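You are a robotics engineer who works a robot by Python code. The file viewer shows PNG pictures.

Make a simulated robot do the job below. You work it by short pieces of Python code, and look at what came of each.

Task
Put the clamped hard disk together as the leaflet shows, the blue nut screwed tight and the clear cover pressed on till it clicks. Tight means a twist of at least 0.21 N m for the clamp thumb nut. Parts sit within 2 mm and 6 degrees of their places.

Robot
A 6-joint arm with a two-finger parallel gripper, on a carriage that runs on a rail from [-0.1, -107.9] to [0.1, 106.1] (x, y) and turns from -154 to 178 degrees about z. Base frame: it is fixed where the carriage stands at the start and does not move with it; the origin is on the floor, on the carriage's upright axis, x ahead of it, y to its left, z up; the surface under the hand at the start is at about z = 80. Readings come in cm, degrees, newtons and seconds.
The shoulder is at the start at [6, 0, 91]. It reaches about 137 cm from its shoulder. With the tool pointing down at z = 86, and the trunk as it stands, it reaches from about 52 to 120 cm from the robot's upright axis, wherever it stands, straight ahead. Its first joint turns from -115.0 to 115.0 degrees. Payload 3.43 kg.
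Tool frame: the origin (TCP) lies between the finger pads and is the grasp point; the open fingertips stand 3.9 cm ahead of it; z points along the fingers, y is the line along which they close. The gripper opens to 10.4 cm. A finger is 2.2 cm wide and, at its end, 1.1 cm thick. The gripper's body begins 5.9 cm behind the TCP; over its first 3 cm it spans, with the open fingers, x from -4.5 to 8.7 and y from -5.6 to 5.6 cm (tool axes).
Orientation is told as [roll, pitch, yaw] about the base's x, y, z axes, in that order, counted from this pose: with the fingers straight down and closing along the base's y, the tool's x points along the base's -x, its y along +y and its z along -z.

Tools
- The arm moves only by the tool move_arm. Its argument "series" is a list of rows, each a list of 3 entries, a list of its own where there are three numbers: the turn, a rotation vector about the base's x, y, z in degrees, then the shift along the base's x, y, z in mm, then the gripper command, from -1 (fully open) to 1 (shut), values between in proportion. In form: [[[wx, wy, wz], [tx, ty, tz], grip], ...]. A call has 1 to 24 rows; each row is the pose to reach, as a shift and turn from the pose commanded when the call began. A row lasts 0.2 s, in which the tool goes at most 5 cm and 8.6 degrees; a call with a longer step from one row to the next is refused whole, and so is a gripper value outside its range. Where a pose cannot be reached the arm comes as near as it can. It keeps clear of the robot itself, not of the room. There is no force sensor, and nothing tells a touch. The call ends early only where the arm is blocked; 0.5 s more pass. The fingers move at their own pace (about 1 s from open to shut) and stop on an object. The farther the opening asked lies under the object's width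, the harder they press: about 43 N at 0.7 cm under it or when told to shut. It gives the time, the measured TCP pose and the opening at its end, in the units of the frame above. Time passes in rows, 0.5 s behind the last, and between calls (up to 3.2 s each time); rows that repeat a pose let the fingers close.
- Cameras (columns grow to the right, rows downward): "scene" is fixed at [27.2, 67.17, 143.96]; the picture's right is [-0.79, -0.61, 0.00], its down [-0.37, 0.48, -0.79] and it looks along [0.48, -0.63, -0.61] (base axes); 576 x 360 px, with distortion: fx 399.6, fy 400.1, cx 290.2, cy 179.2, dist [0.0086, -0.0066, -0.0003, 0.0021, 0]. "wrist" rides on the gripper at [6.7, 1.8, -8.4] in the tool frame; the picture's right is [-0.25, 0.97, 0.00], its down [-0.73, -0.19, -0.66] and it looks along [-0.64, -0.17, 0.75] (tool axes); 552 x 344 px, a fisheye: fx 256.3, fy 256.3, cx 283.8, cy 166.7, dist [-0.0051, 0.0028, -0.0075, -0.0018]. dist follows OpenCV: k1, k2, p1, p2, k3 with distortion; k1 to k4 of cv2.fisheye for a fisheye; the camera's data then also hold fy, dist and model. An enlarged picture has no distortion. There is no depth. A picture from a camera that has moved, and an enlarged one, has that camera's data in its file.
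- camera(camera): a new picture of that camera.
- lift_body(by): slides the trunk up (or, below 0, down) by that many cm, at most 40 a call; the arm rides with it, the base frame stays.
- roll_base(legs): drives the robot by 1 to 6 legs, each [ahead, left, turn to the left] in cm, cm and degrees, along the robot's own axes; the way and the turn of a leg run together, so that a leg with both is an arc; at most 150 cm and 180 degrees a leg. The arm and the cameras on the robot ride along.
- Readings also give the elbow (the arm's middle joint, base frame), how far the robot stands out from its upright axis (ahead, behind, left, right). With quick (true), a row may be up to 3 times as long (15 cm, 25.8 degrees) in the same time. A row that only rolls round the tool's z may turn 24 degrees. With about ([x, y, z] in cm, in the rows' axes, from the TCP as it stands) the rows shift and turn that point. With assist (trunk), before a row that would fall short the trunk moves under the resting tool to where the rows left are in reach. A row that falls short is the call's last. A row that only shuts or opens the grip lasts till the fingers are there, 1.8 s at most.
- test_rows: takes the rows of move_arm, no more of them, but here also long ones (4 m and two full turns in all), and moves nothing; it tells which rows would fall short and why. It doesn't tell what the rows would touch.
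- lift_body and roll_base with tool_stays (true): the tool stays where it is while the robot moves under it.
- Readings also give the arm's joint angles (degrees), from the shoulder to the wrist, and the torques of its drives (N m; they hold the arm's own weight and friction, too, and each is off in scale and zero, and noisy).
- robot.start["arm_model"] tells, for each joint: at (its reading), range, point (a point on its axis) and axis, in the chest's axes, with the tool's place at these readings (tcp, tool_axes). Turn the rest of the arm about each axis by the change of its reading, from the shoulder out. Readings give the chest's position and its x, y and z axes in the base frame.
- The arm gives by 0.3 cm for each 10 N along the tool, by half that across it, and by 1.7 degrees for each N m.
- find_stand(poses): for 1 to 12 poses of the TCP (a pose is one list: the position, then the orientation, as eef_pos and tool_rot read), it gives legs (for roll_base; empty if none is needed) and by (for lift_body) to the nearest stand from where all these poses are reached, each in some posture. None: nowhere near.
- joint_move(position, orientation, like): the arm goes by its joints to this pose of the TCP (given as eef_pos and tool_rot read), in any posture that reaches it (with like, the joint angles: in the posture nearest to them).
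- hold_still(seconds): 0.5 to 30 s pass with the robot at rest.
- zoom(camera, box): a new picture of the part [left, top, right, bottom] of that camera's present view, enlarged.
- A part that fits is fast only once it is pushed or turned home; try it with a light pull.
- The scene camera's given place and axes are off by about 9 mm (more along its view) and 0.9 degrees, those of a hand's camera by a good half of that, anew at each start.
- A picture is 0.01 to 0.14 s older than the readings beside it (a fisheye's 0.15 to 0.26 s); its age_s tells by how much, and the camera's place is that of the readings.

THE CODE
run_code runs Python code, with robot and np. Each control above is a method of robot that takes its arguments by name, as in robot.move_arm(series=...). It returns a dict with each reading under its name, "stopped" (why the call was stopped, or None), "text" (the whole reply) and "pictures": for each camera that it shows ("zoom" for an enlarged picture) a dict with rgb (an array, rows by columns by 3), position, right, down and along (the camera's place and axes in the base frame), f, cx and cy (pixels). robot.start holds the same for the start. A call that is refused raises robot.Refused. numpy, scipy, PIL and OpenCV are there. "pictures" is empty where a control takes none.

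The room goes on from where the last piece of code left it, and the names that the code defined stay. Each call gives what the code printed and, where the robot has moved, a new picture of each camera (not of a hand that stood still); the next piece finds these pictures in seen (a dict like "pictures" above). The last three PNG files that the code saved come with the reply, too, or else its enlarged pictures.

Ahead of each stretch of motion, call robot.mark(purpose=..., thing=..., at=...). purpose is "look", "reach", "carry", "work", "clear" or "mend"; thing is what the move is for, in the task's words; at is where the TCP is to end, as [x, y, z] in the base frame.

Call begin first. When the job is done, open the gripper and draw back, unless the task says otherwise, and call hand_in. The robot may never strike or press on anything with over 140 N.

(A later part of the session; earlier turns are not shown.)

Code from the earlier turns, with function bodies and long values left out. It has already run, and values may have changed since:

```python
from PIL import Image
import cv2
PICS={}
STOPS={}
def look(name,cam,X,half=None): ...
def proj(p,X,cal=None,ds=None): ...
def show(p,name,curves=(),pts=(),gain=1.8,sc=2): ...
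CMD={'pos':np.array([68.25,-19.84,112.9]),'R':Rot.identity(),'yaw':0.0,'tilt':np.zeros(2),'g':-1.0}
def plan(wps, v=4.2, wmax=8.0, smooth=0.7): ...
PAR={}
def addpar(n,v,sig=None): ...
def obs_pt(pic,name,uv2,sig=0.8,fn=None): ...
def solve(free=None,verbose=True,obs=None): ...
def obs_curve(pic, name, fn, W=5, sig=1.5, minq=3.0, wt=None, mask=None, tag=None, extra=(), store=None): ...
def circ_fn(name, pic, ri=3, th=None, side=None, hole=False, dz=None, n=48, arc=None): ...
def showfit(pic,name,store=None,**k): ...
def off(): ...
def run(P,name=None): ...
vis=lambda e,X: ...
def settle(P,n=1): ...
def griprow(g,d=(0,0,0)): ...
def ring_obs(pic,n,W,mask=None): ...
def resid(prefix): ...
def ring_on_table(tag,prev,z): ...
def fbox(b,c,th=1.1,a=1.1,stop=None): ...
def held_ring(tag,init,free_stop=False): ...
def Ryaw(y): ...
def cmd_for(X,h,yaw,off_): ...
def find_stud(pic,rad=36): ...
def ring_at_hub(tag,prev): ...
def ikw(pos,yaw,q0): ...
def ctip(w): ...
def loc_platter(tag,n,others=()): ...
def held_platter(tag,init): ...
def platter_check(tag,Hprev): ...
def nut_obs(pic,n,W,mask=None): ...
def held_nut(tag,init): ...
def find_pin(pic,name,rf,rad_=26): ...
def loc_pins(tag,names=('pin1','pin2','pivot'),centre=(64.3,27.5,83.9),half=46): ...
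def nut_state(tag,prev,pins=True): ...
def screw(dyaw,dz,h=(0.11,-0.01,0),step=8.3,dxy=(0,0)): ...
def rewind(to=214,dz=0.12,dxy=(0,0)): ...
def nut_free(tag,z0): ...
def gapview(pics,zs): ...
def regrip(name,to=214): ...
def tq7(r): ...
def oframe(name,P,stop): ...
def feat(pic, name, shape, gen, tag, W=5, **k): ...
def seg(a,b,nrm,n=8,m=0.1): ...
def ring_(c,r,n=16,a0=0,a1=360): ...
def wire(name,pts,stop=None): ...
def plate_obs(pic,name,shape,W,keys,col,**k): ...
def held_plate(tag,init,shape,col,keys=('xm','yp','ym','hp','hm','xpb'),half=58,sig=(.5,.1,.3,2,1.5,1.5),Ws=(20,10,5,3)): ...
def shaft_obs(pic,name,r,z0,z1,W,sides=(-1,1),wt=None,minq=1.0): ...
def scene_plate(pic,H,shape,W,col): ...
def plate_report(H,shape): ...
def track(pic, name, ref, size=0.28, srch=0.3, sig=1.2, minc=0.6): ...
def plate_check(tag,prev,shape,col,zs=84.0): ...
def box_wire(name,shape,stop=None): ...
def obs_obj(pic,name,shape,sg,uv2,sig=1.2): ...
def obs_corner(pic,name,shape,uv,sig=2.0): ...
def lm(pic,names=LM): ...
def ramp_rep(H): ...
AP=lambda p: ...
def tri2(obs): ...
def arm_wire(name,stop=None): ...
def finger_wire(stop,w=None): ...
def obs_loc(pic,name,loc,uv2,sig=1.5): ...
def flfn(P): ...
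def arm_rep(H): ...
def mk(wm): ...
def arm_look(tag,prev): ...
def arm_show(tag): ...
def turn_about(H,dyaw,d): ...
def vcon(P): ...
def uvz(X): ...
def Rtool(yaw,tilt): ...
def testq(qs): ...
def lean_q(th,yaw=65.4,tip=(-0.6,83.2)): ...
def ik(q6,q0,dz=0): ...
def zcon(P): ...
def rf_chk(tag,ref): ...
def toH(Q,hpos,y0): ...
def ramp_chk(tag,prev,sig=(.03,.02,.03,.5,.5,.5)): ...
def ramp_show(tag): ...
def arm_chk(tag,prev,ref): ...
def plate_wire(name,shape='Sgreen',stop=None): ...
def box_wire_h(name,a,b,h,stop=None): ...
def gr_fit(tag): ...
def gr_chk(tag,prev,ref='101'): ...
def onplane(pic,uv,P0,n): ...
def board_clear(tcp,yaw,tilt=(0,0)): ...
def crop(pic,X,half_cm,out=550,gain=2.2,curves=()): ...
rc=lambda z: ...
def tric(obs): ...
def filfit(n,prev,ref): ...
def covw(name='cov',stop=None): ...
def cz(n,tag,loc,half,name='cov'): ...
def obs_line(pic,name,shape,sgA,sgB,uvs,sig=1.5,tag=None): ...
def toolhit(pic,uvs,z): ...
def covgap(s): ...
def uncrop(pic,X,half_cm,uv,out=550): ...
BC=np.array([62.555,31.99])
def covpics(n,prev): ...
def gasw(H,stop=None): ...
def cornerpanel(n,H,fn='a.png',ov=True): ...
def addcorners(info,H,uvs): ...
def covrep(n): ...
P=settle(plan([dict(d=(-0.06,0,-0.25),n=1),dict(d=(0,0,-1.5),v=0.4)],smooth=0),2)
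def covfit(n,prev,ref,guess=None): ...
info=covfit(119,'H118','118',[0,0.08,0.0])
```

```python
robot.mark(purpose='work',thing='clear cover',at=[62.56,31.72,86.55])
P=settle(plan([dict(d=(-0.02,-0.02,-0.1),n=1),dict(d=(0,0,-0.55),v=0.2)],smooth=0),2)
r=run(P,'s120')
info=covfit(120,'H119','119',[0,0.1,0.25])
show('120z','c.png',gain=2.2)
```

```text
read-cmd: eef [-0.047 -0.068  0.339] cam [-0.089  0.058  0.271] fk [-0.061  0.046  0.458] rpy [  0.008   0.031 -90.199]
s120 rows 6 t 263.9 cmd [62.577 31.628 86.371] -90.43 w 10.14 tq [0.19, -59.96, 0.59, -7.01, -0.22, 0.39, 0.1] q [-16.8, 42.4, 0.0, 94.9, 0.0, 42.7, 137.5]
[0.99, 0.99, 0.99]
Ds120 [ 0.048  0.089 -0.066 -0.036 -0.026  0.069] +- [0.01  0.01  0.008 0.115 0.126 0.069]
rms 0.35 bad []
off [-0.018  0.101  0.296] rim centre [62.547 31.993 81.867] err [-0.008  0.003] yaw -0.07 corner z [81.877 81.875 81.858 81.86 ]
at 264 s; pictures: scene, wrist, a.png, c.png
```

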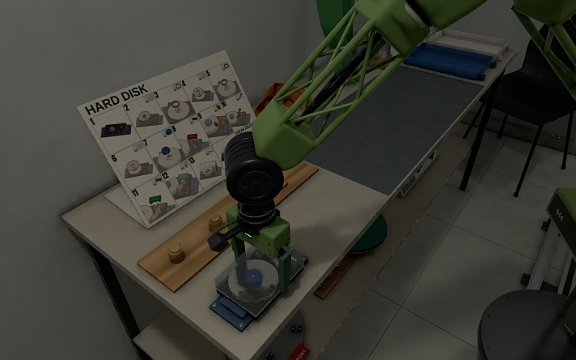

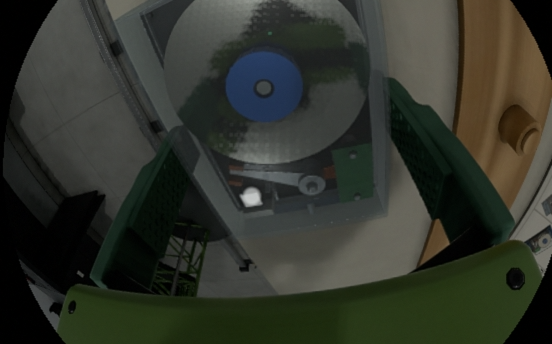

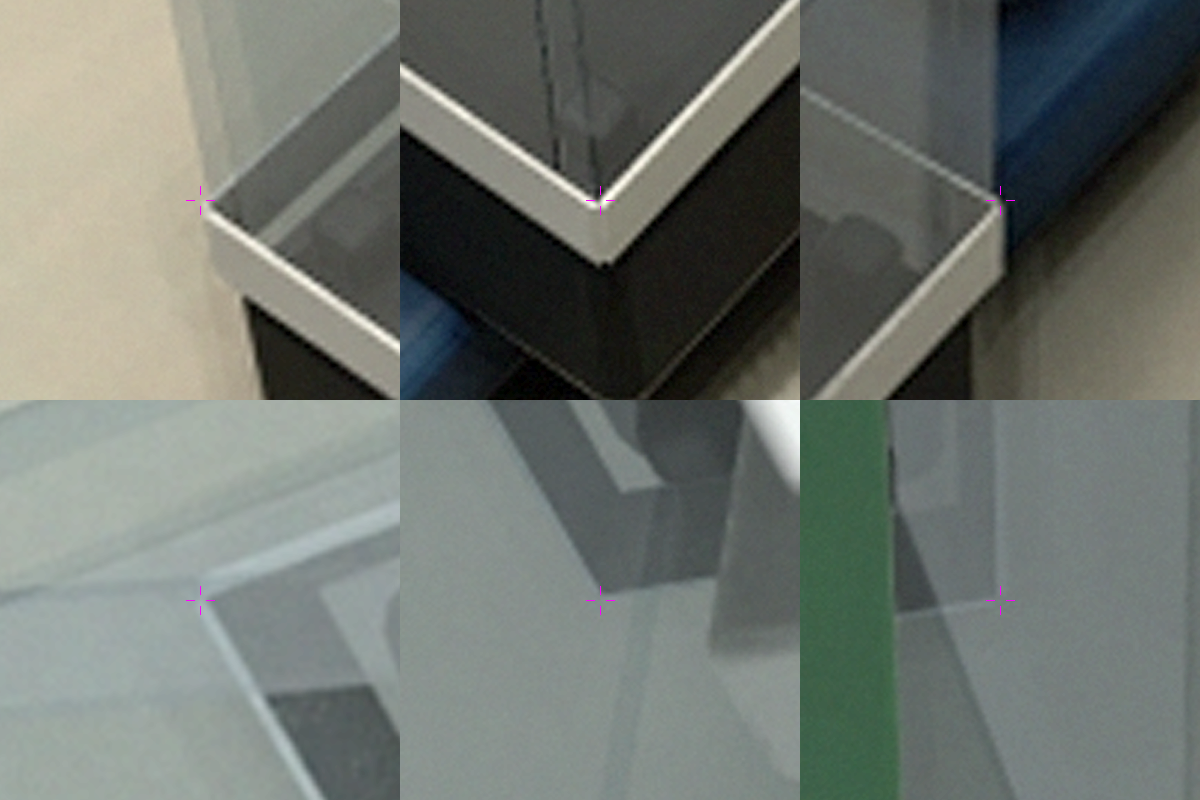

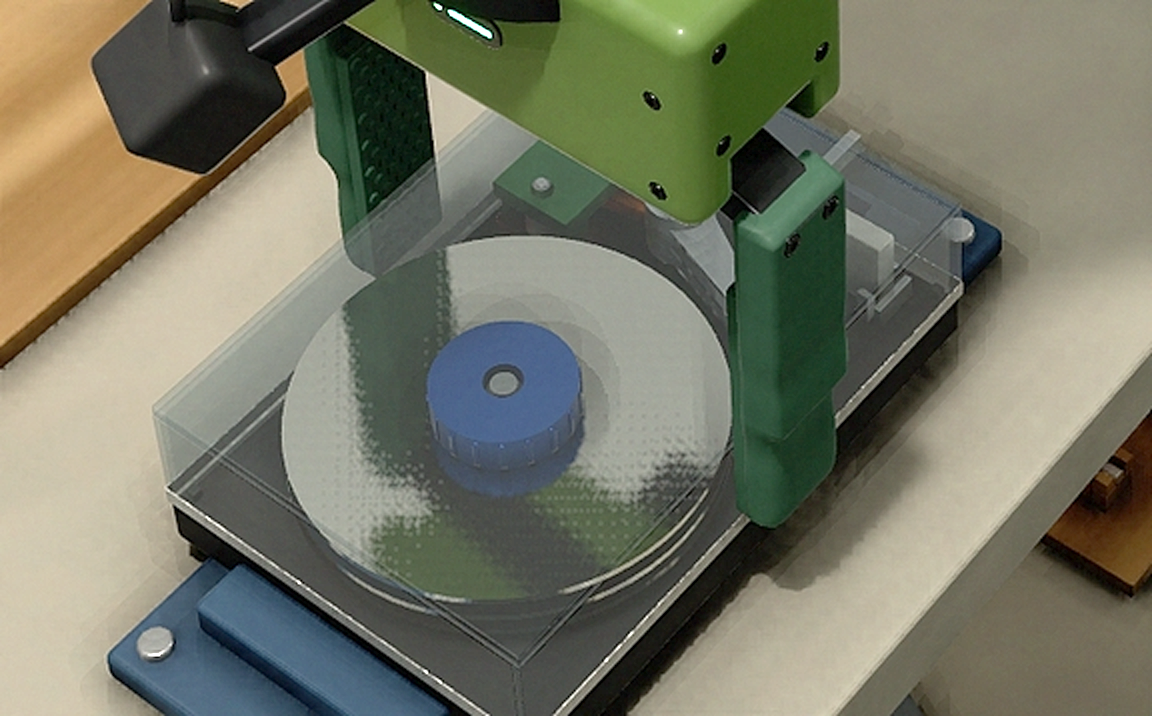

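```python
P=settle(plan([dict(d=(0,0,-1.0),v=0.25)],smooth=0),2)
r=run(P,'s121')
info=covfit(121,'H120','120',[0,0.1,1.25])
show('121z','c.png',gain=2.2)
```

```text
read-cmd: eef [-0.047 -0.068  1.339] cam [-0.087  0.058  1.27 ] fk [-0.048 -0.054  1.559] rpy [  0.022   0.048 -90.236]
s121 rows 6 t 265.2 cmd [62.577 31.628 85.371] -90.43 w 10.14 tq [-1.04, -39.95, 1.76, 0.76, 0.43, -0.36, 0.08] q [-16.8, 42.5, 0.0, 94.8, 0.0, 42.7, 137.6]
[0.99, 1.0, 0.99]
Ds121 [ 0.042  0.12  -0.104 -0.024  0.008  0.087] +- [0.01  0.01  0.008 0.115 0.125 0.069]
rms 0.25 bad []
off [-0.019  0.099  1.292] rim centre [62.544 31.993 81.863] err [-0.011  0.003] yaw -0.09 corner z [81.875 81.876 81.852 81.851]
at 265 s; pictures: scene, wrist, a.png, c.png
```

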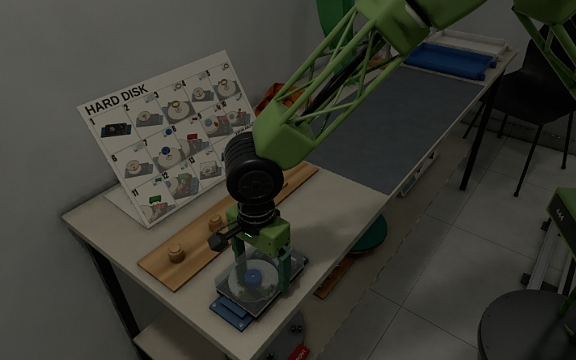

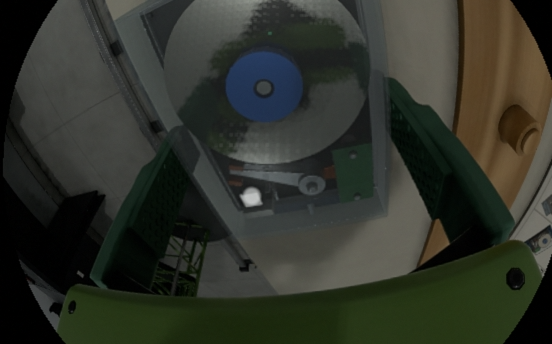

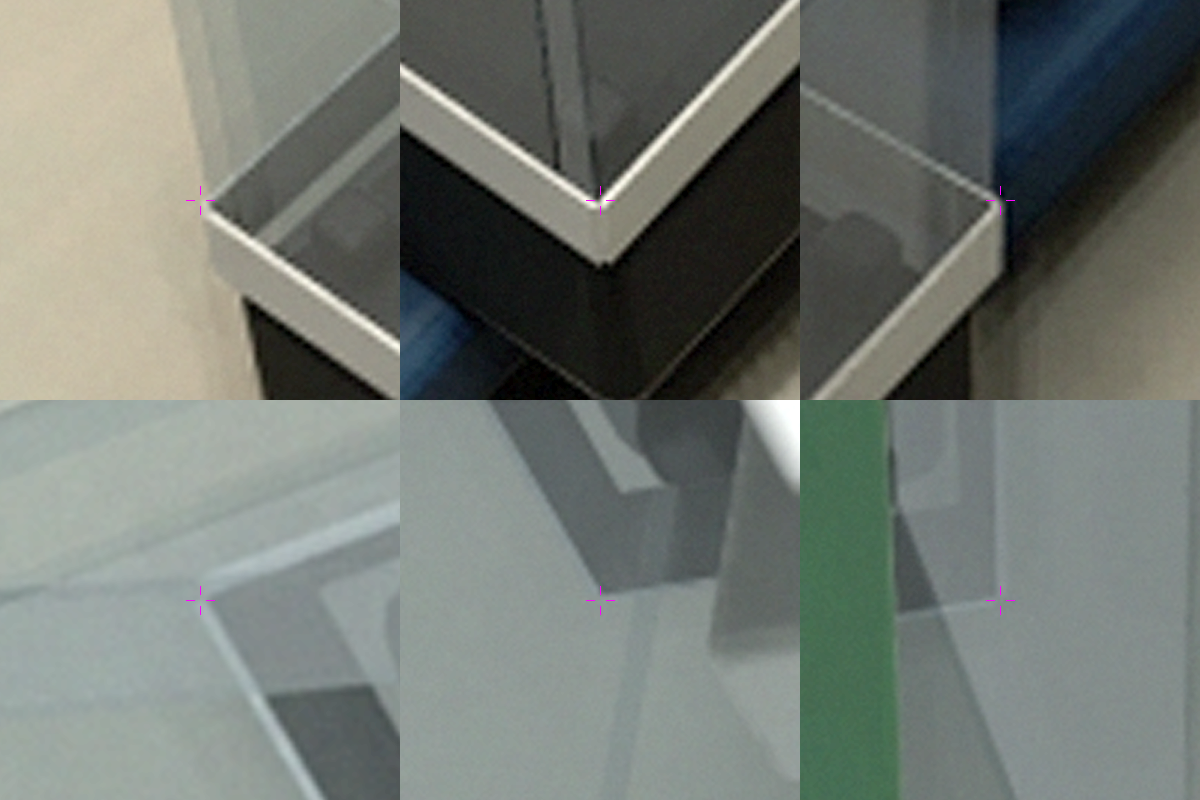

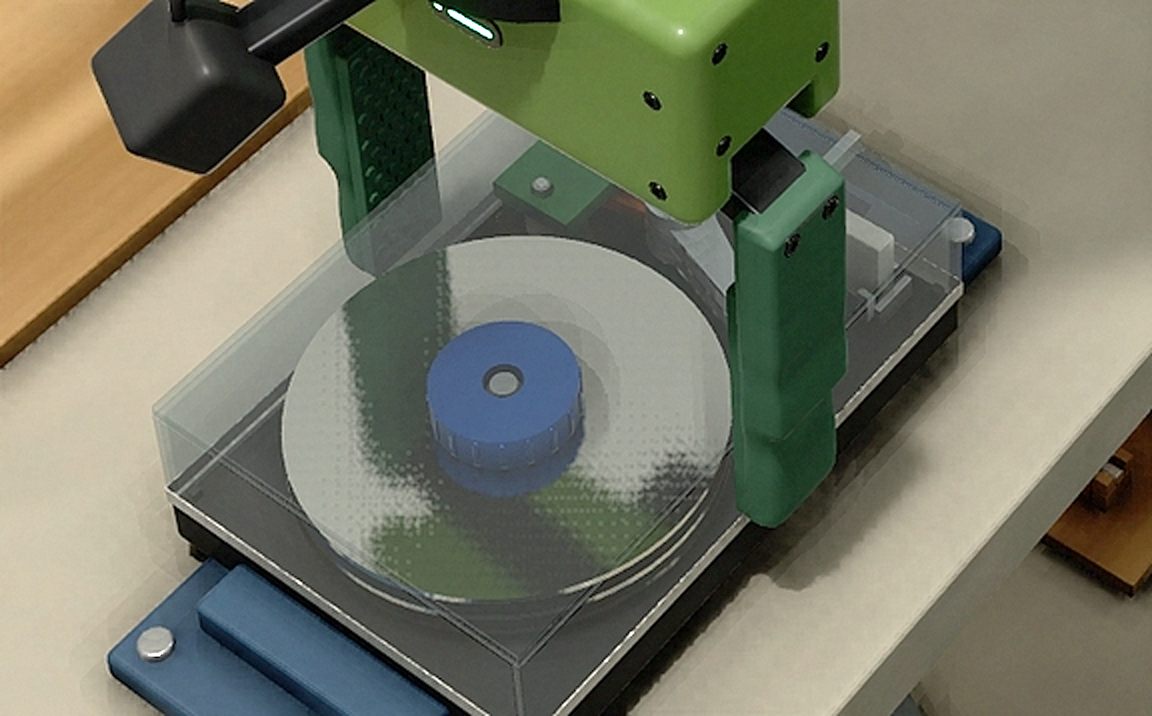

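```python
P=settle(plan([dict(d=(0,0,1.3),v=0.45),dict(d=(0,0,0.37),v=0.19)],smooth=0),2)
r=run(P,'s122')
info=covfit(122,'H121','121',[0,0.1,-0.3])
show('122z','c.png',gain=2.2)
```

```text
read-cmd: eef [-0.047 -0.068 -0.331] cam [-0.089  0.057 -0.399] fk [ 0.049  0.126 -0.327] rpy [  0.015   0.008 -90.208]
s122 rows 7 t 266.7 cmd [62.577 31.628 87.041] -90.43 w 10.14 tq [-1.57, -72.61, 1.99, -11.81, 0.36, 0.08, 0.11] q [-16.8, 42.3, 0.0, 95.0, -0.1, 42.7, 137.6]
[0.99, 0.99, 0.99]
Ds122 [ 0.009  0.064 -0.03  -0.031  0.007  0.06 ] +- [0.01  0.01  0.008 0.116 0.125 0.069]
rms 0.31 bad []
off [-0.02   0.102 -0.375] rim centre [62.543 31.993 81.866] err [-0.012  0.003] yaw -0.09 corner z [81.871 81.873 81.861 81.858]
at 267 s; pictures: scene, wrist, a.png, c.png
```

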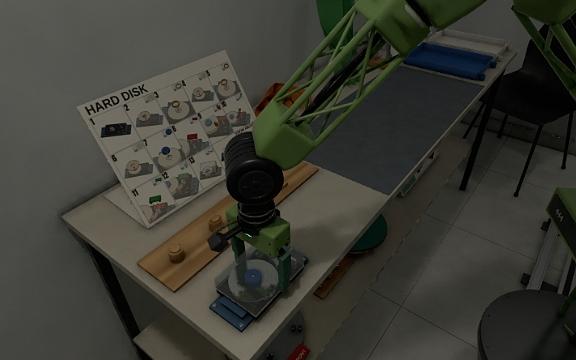

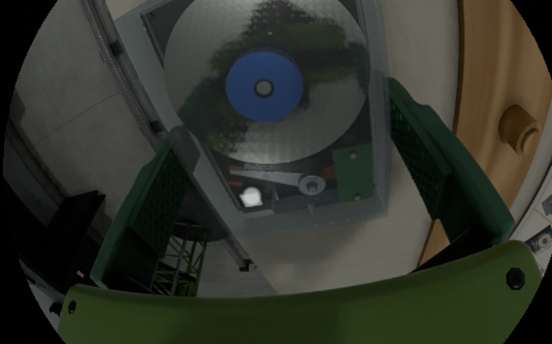

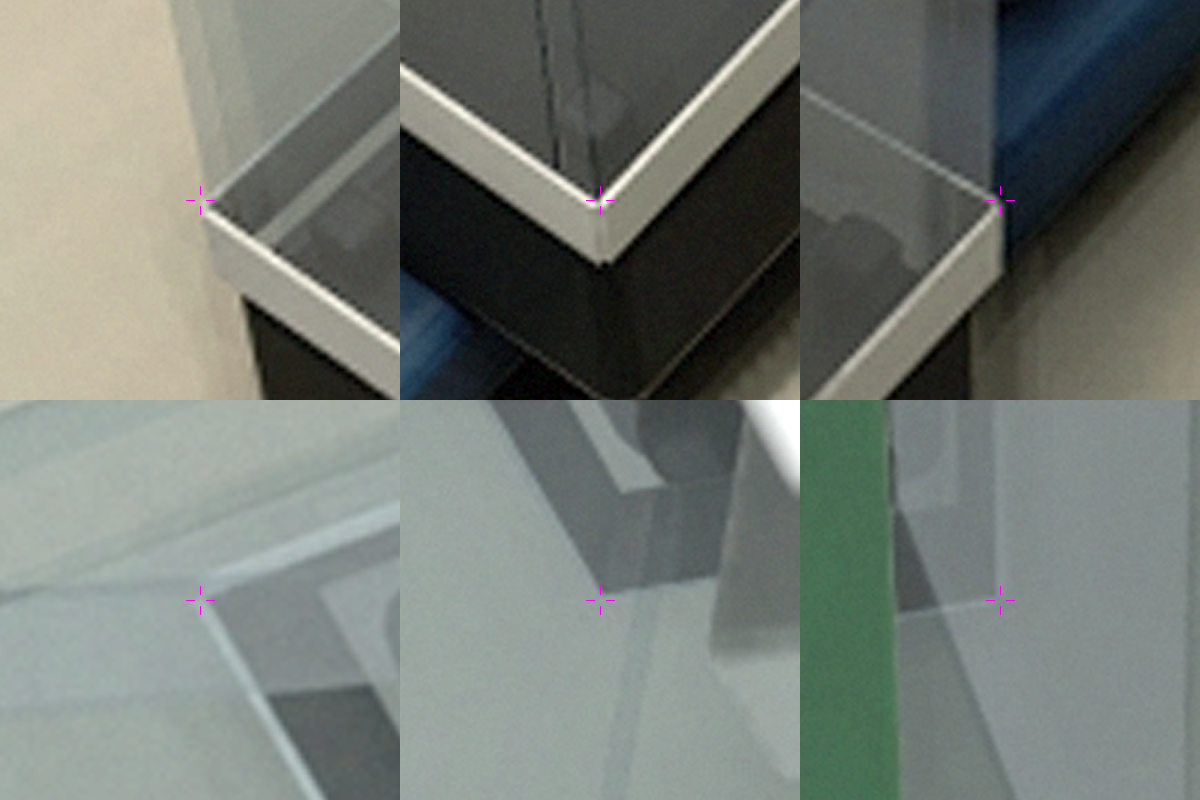

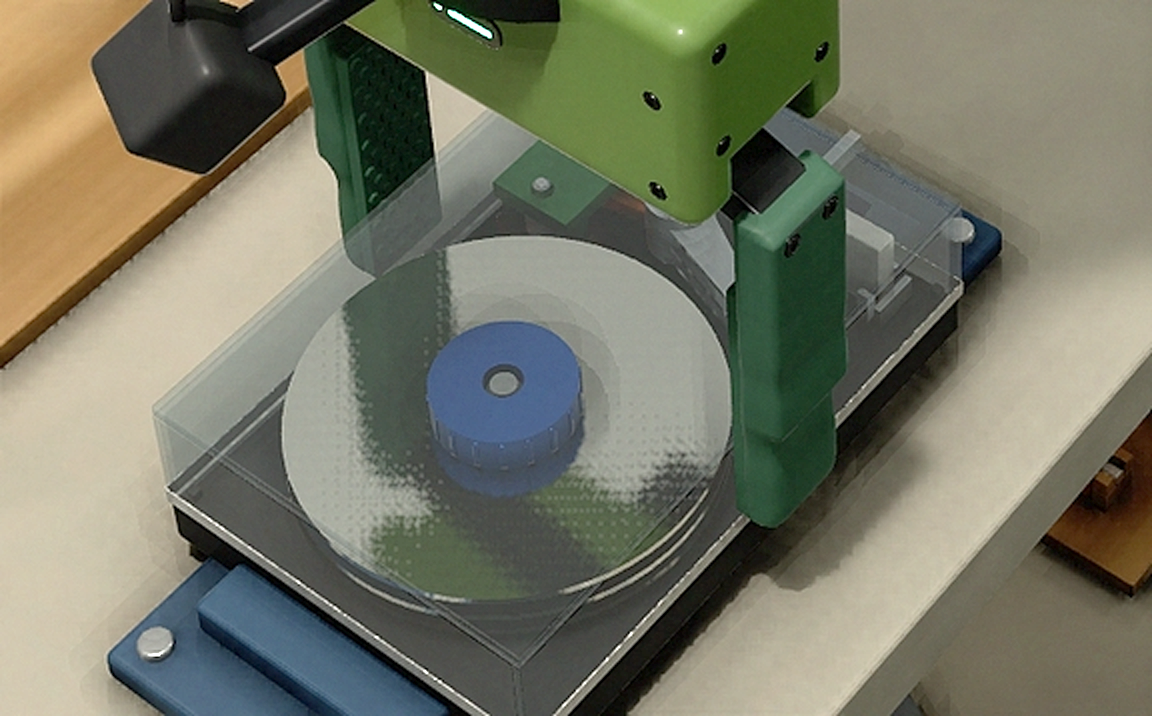

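```python
robot.mark(purpose='clear',thing='clear cover',at=[60.5,25.0,100.0])
r=run(griprow(-1),'s123') if False else None
g0=griprow(-1); sv=dict(CMD); CMD['g']=-1.0
P1=plan([dict(d=(0.08,0,3.4),v=1.2),dict(d=(0,0,2.0),v=2.5),dict(p=(60.5,25.0,100.0),v=3.5)])
CMD.update(sv)
P=np.vstack([g0,P1])
for q in P: print(np.round(q,2))
r=run(P,'s123')
look('123z','scene',[62.5,32,83],64); look('123w','wrist',[62.5,28,83.0],100)
show('123z','a.png',gain=2.2); show('123w','b.png',gain=2.0)
```

```text
[ 62.58  31.63  87.04 -90.43   0.     0.    -1.  ]
[ 62.58  31.63  87.34 -90.43   0.     0.    -1.  ]
[ 62.6   31.63  88.21 -90.43   0.     0.    -1.  ]
[ 62.63  31.63  89.37 -90.43   0.     0.    -1.  ]
[ 62.64  31.6   90.76 -90.43   0.     0.    -1.  ]
[ 62.46  31.03  92.67 -90.43   0.     0.    -1.  ]
[ 61.91  29.35  95.03 -90.43   0.     0.    -1.  ]
[ 61.22  27.21  97.48 -90.43   0.     0.    -1.  ]
[ 60.68  25.56  99.36 -90.43   0.     0.    -1.  ]
[ 60.5   25.   100.   -90.43   0.     0.    -1.  ]
   read-cmd: eef [-0.16 -0.05 -0.08] cam [-0.182  0.085  0.098] fk [ 0.04   0.178 -0.043] rpy [ -0.23   -0.111 -90.235]
s123 rows 10 t 269.2 cmd [ 60.5  25.  100. ] -90.43 w 10.39 tq [0.36, -58.07, 0.92, -12.83, -0.09, -0.7, 0.16] q [-14.6, 31.6, 0.0, 98.2, 0.1, 50.5, 135.3]
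at 269 s; pictures: scene, wrist, a.png, b.png
```

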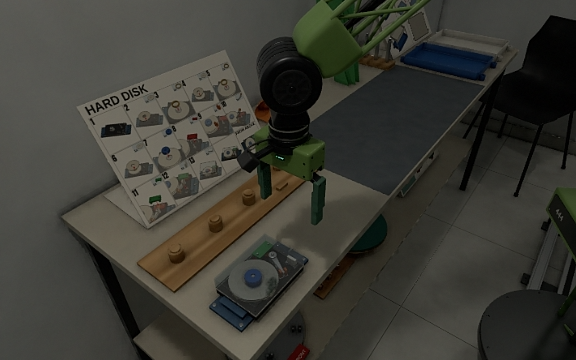

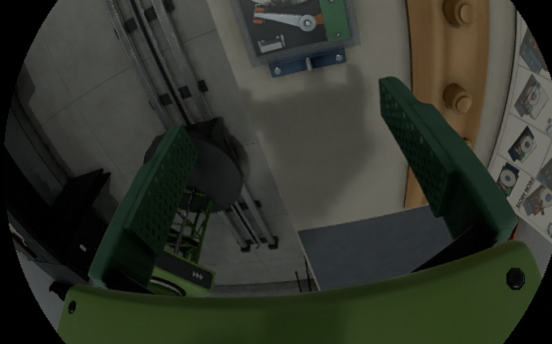

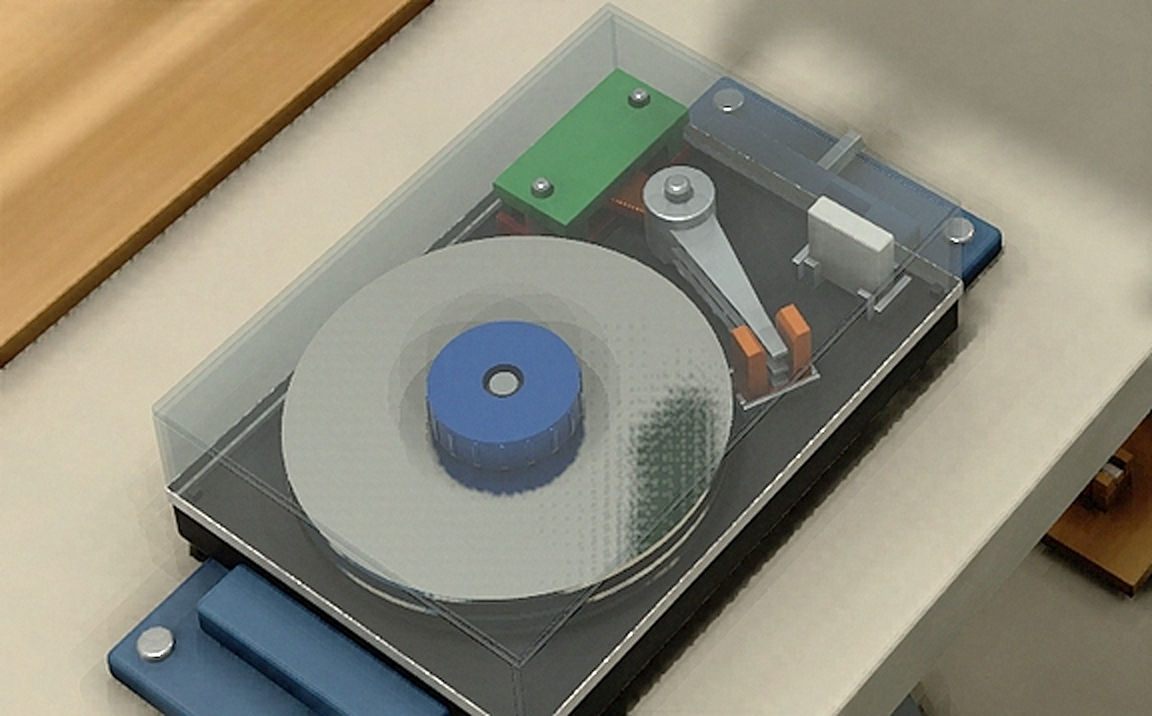

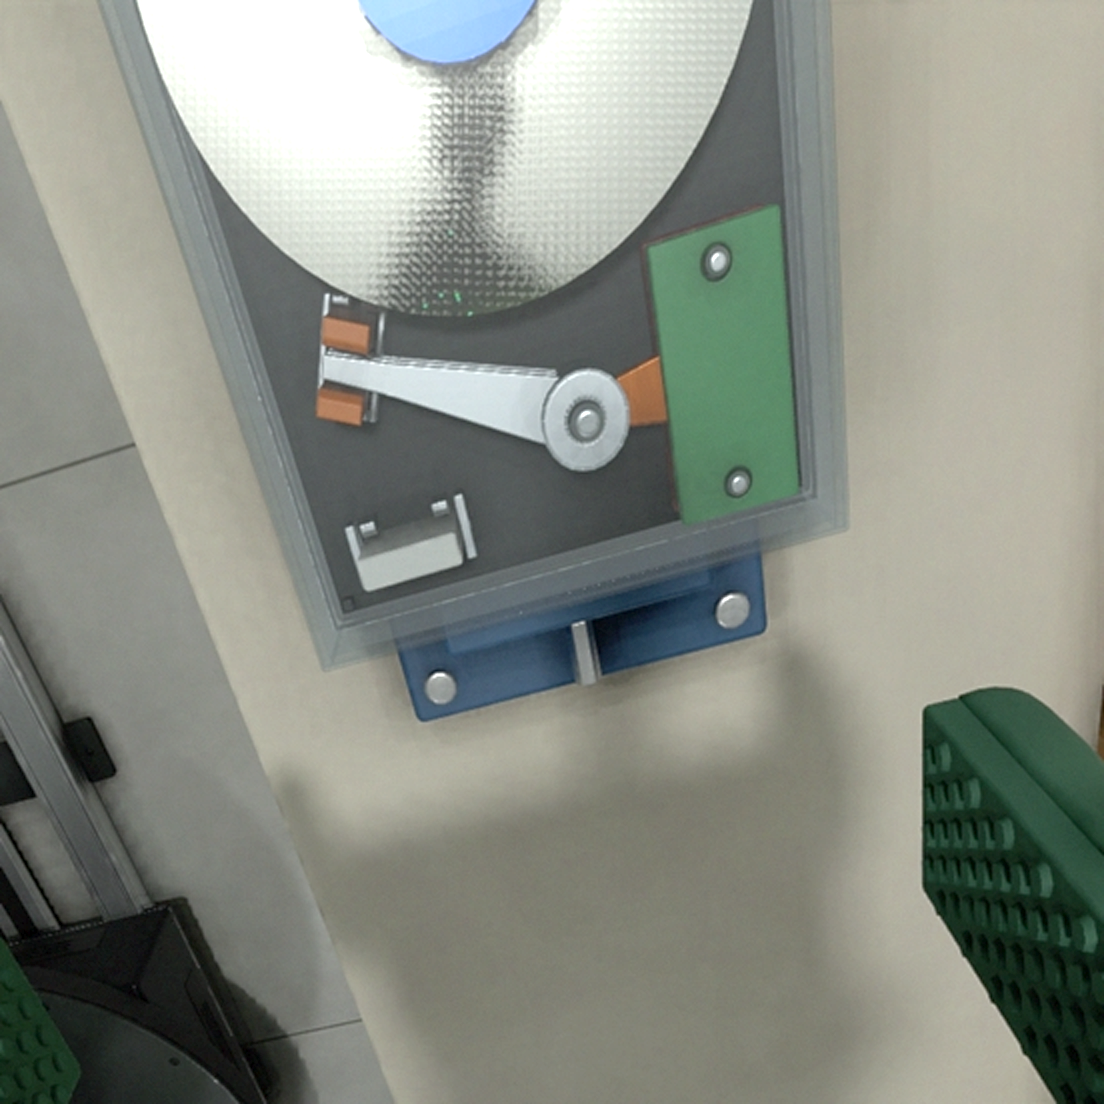

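```python
s0=robot.start['pictures']['scene']['rgb']; s1=robot.camera(camera='scene')['pictures']['scene']['rgb']
g=lambda a:np.clip(255*(cv2.resize(a,None,fx=1.6,fy=1.6,interpolation=cv2.INTER_CUBIC)/255.*2.0)**0.8,0,255).astype(np.uint8)
Image.fromarray(np.vstack([g(s0),g(s1)])).save('a.png')
p=robot.zoom(camera='scene',box=[75,45,275,232])['pictures']['zoom']; show(p,'b.png',gain=2.0)
a,b,h=PAR['Sgas']
for k,l in enumerate([[a,b,-2.7],[-a,b,-2.7],[-a,-b,-2.7]]):
    X=wire('H122',[l],'s122')[0]; look('123s%d'%(k+1),'scene',X-[0,0,0.3],12)
    A=PICS['122s%d'%(k+1)]['rgb'].mean(2).astype(np.float32); B=PICS['123s%d'%(k+1)]['rgb'].mean(2).astype(np.float32)
    u=proj(PICS['122s%d'%(k+1)],X)[0].astype(int); T=A[u[1]-30:u[1]+30,u[0]-30:u[0]+30]; M=cv2.matchTemplate(B[u[1]-45:u[1]+45,u[0]-45:u[0]+45],T,cv2.TM_CCOEFF_NORMED)
    print('corner',k+1,'shift px (about 100 px/cm)',np.array(np.unravel_index(M.argmax(),M.shape))-15,round(float(M.max()),2))
```

```text
corner 1 shift px (about 100 px/cm) [ 0 15] 0.99
corner 2 shift px (about 100 px/cm) [0 0] 1.0
corner 3 shift px (about 100 px/cm) [0 0] 0.84
at 269 s; pictures: a.png, b.png
```

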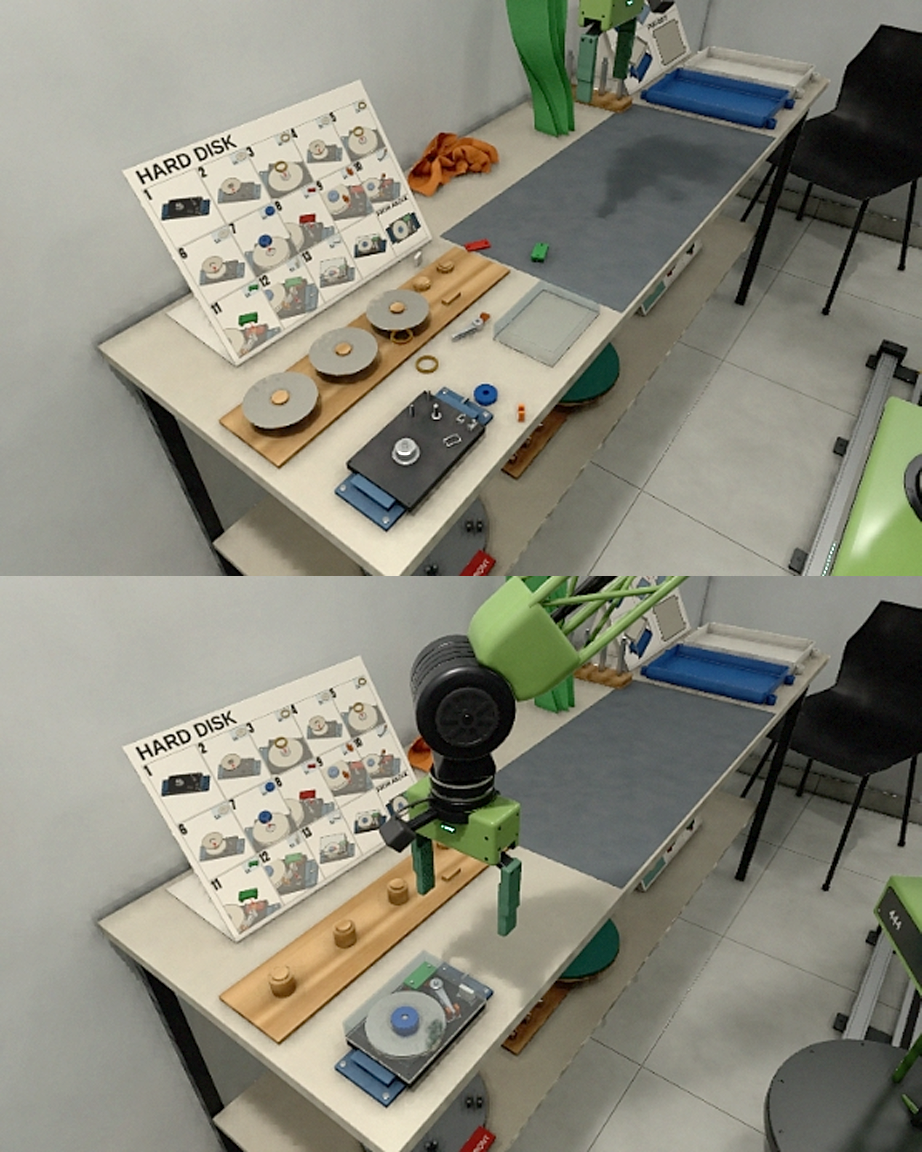

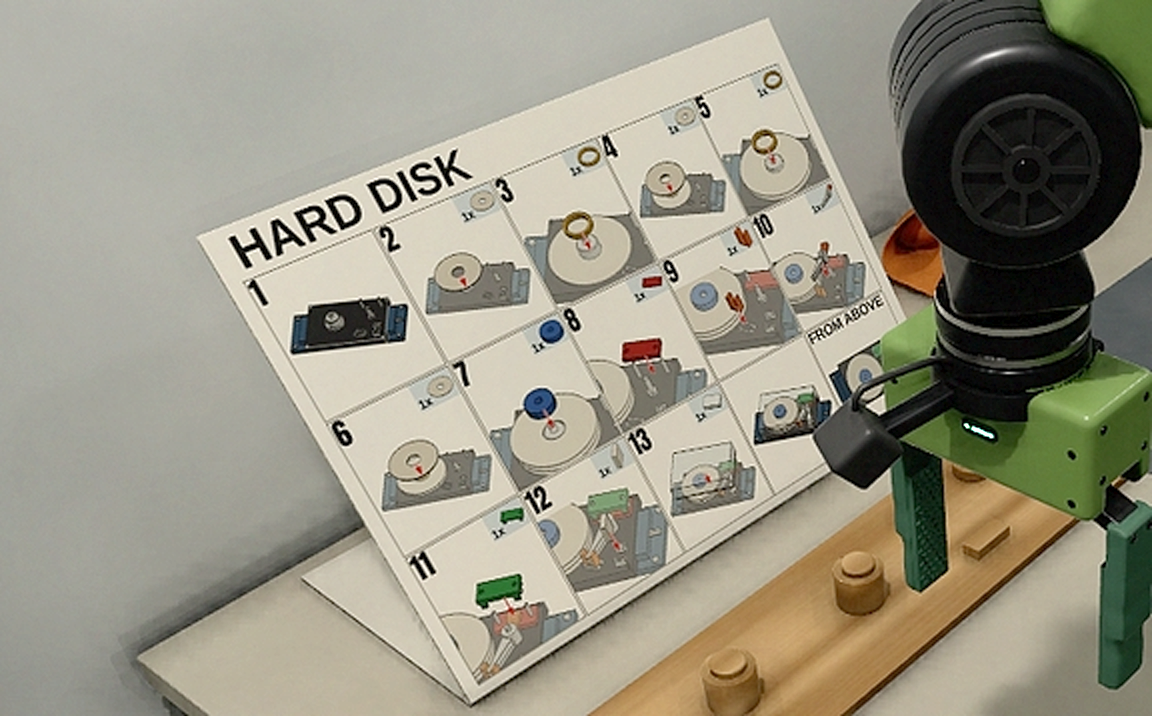

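```python
ims=[]
for k,l in enumerate([[a,b,-h],[-a,b,-h],[-a,-b,-h]]):
    X=wire('H122',[l],'s122')[0]
    A=crop('122s%d'%(k+1),X,0.8,out=320); B=crop('123s%d'%(k+1),X,0.8,out=320); ims.append(np.vstack([A,B]))
    M=cv2.matchTemplate(B.mean(2).astype(np.float32),A.mean(2).astype(np.float32)[80:240,80:240],cv2.TM_CCOEFF_NORMED)
    print(k+1,proj(PICS['122s%d'%(k+1)],X),proj(PICS['123s%d'%(k+1)],X),'shift cm',(np.array(np.unravel_index(M.argmax(),M.shape))-80)/200.,round(float(M.max()),2))
Image.fromarray(np.hstack(ims)).save('a.png')
```

```text
1 [[276.252 159.919]] [[291.552 159.919]] shift cm [0. 0.] 0.99
2 [[282.923 169.644]] [[282.923 169.644]] shift cm [0. 0.] 1.0
3 [[288.501 161.088]] [[288.501 161.088]] shift cm [ 0.    -0.005] 0.84
at 269 s; pictures: a.png
```

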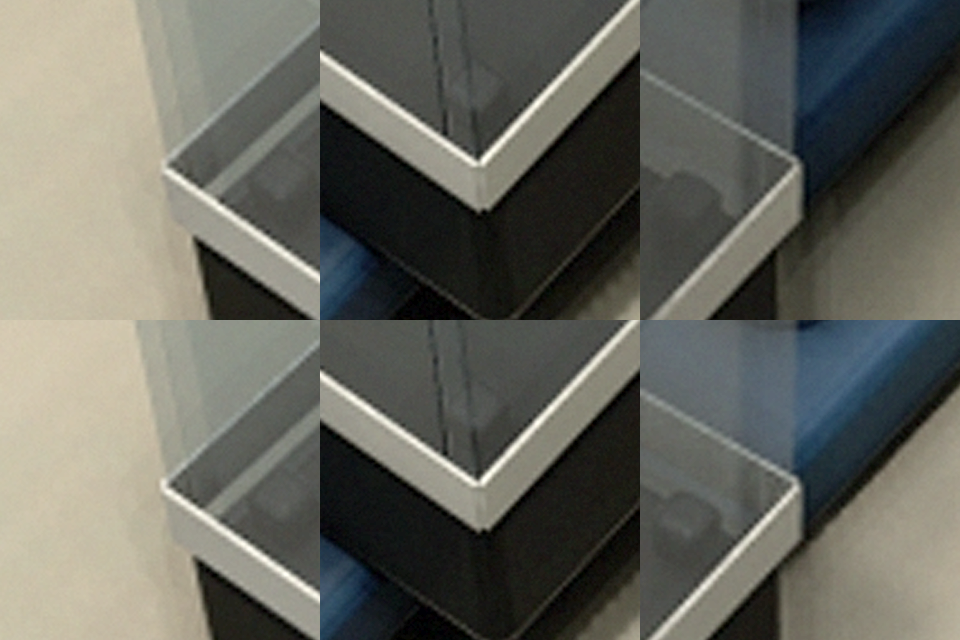

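Request:
hand_in()

```text
Handed in.
```

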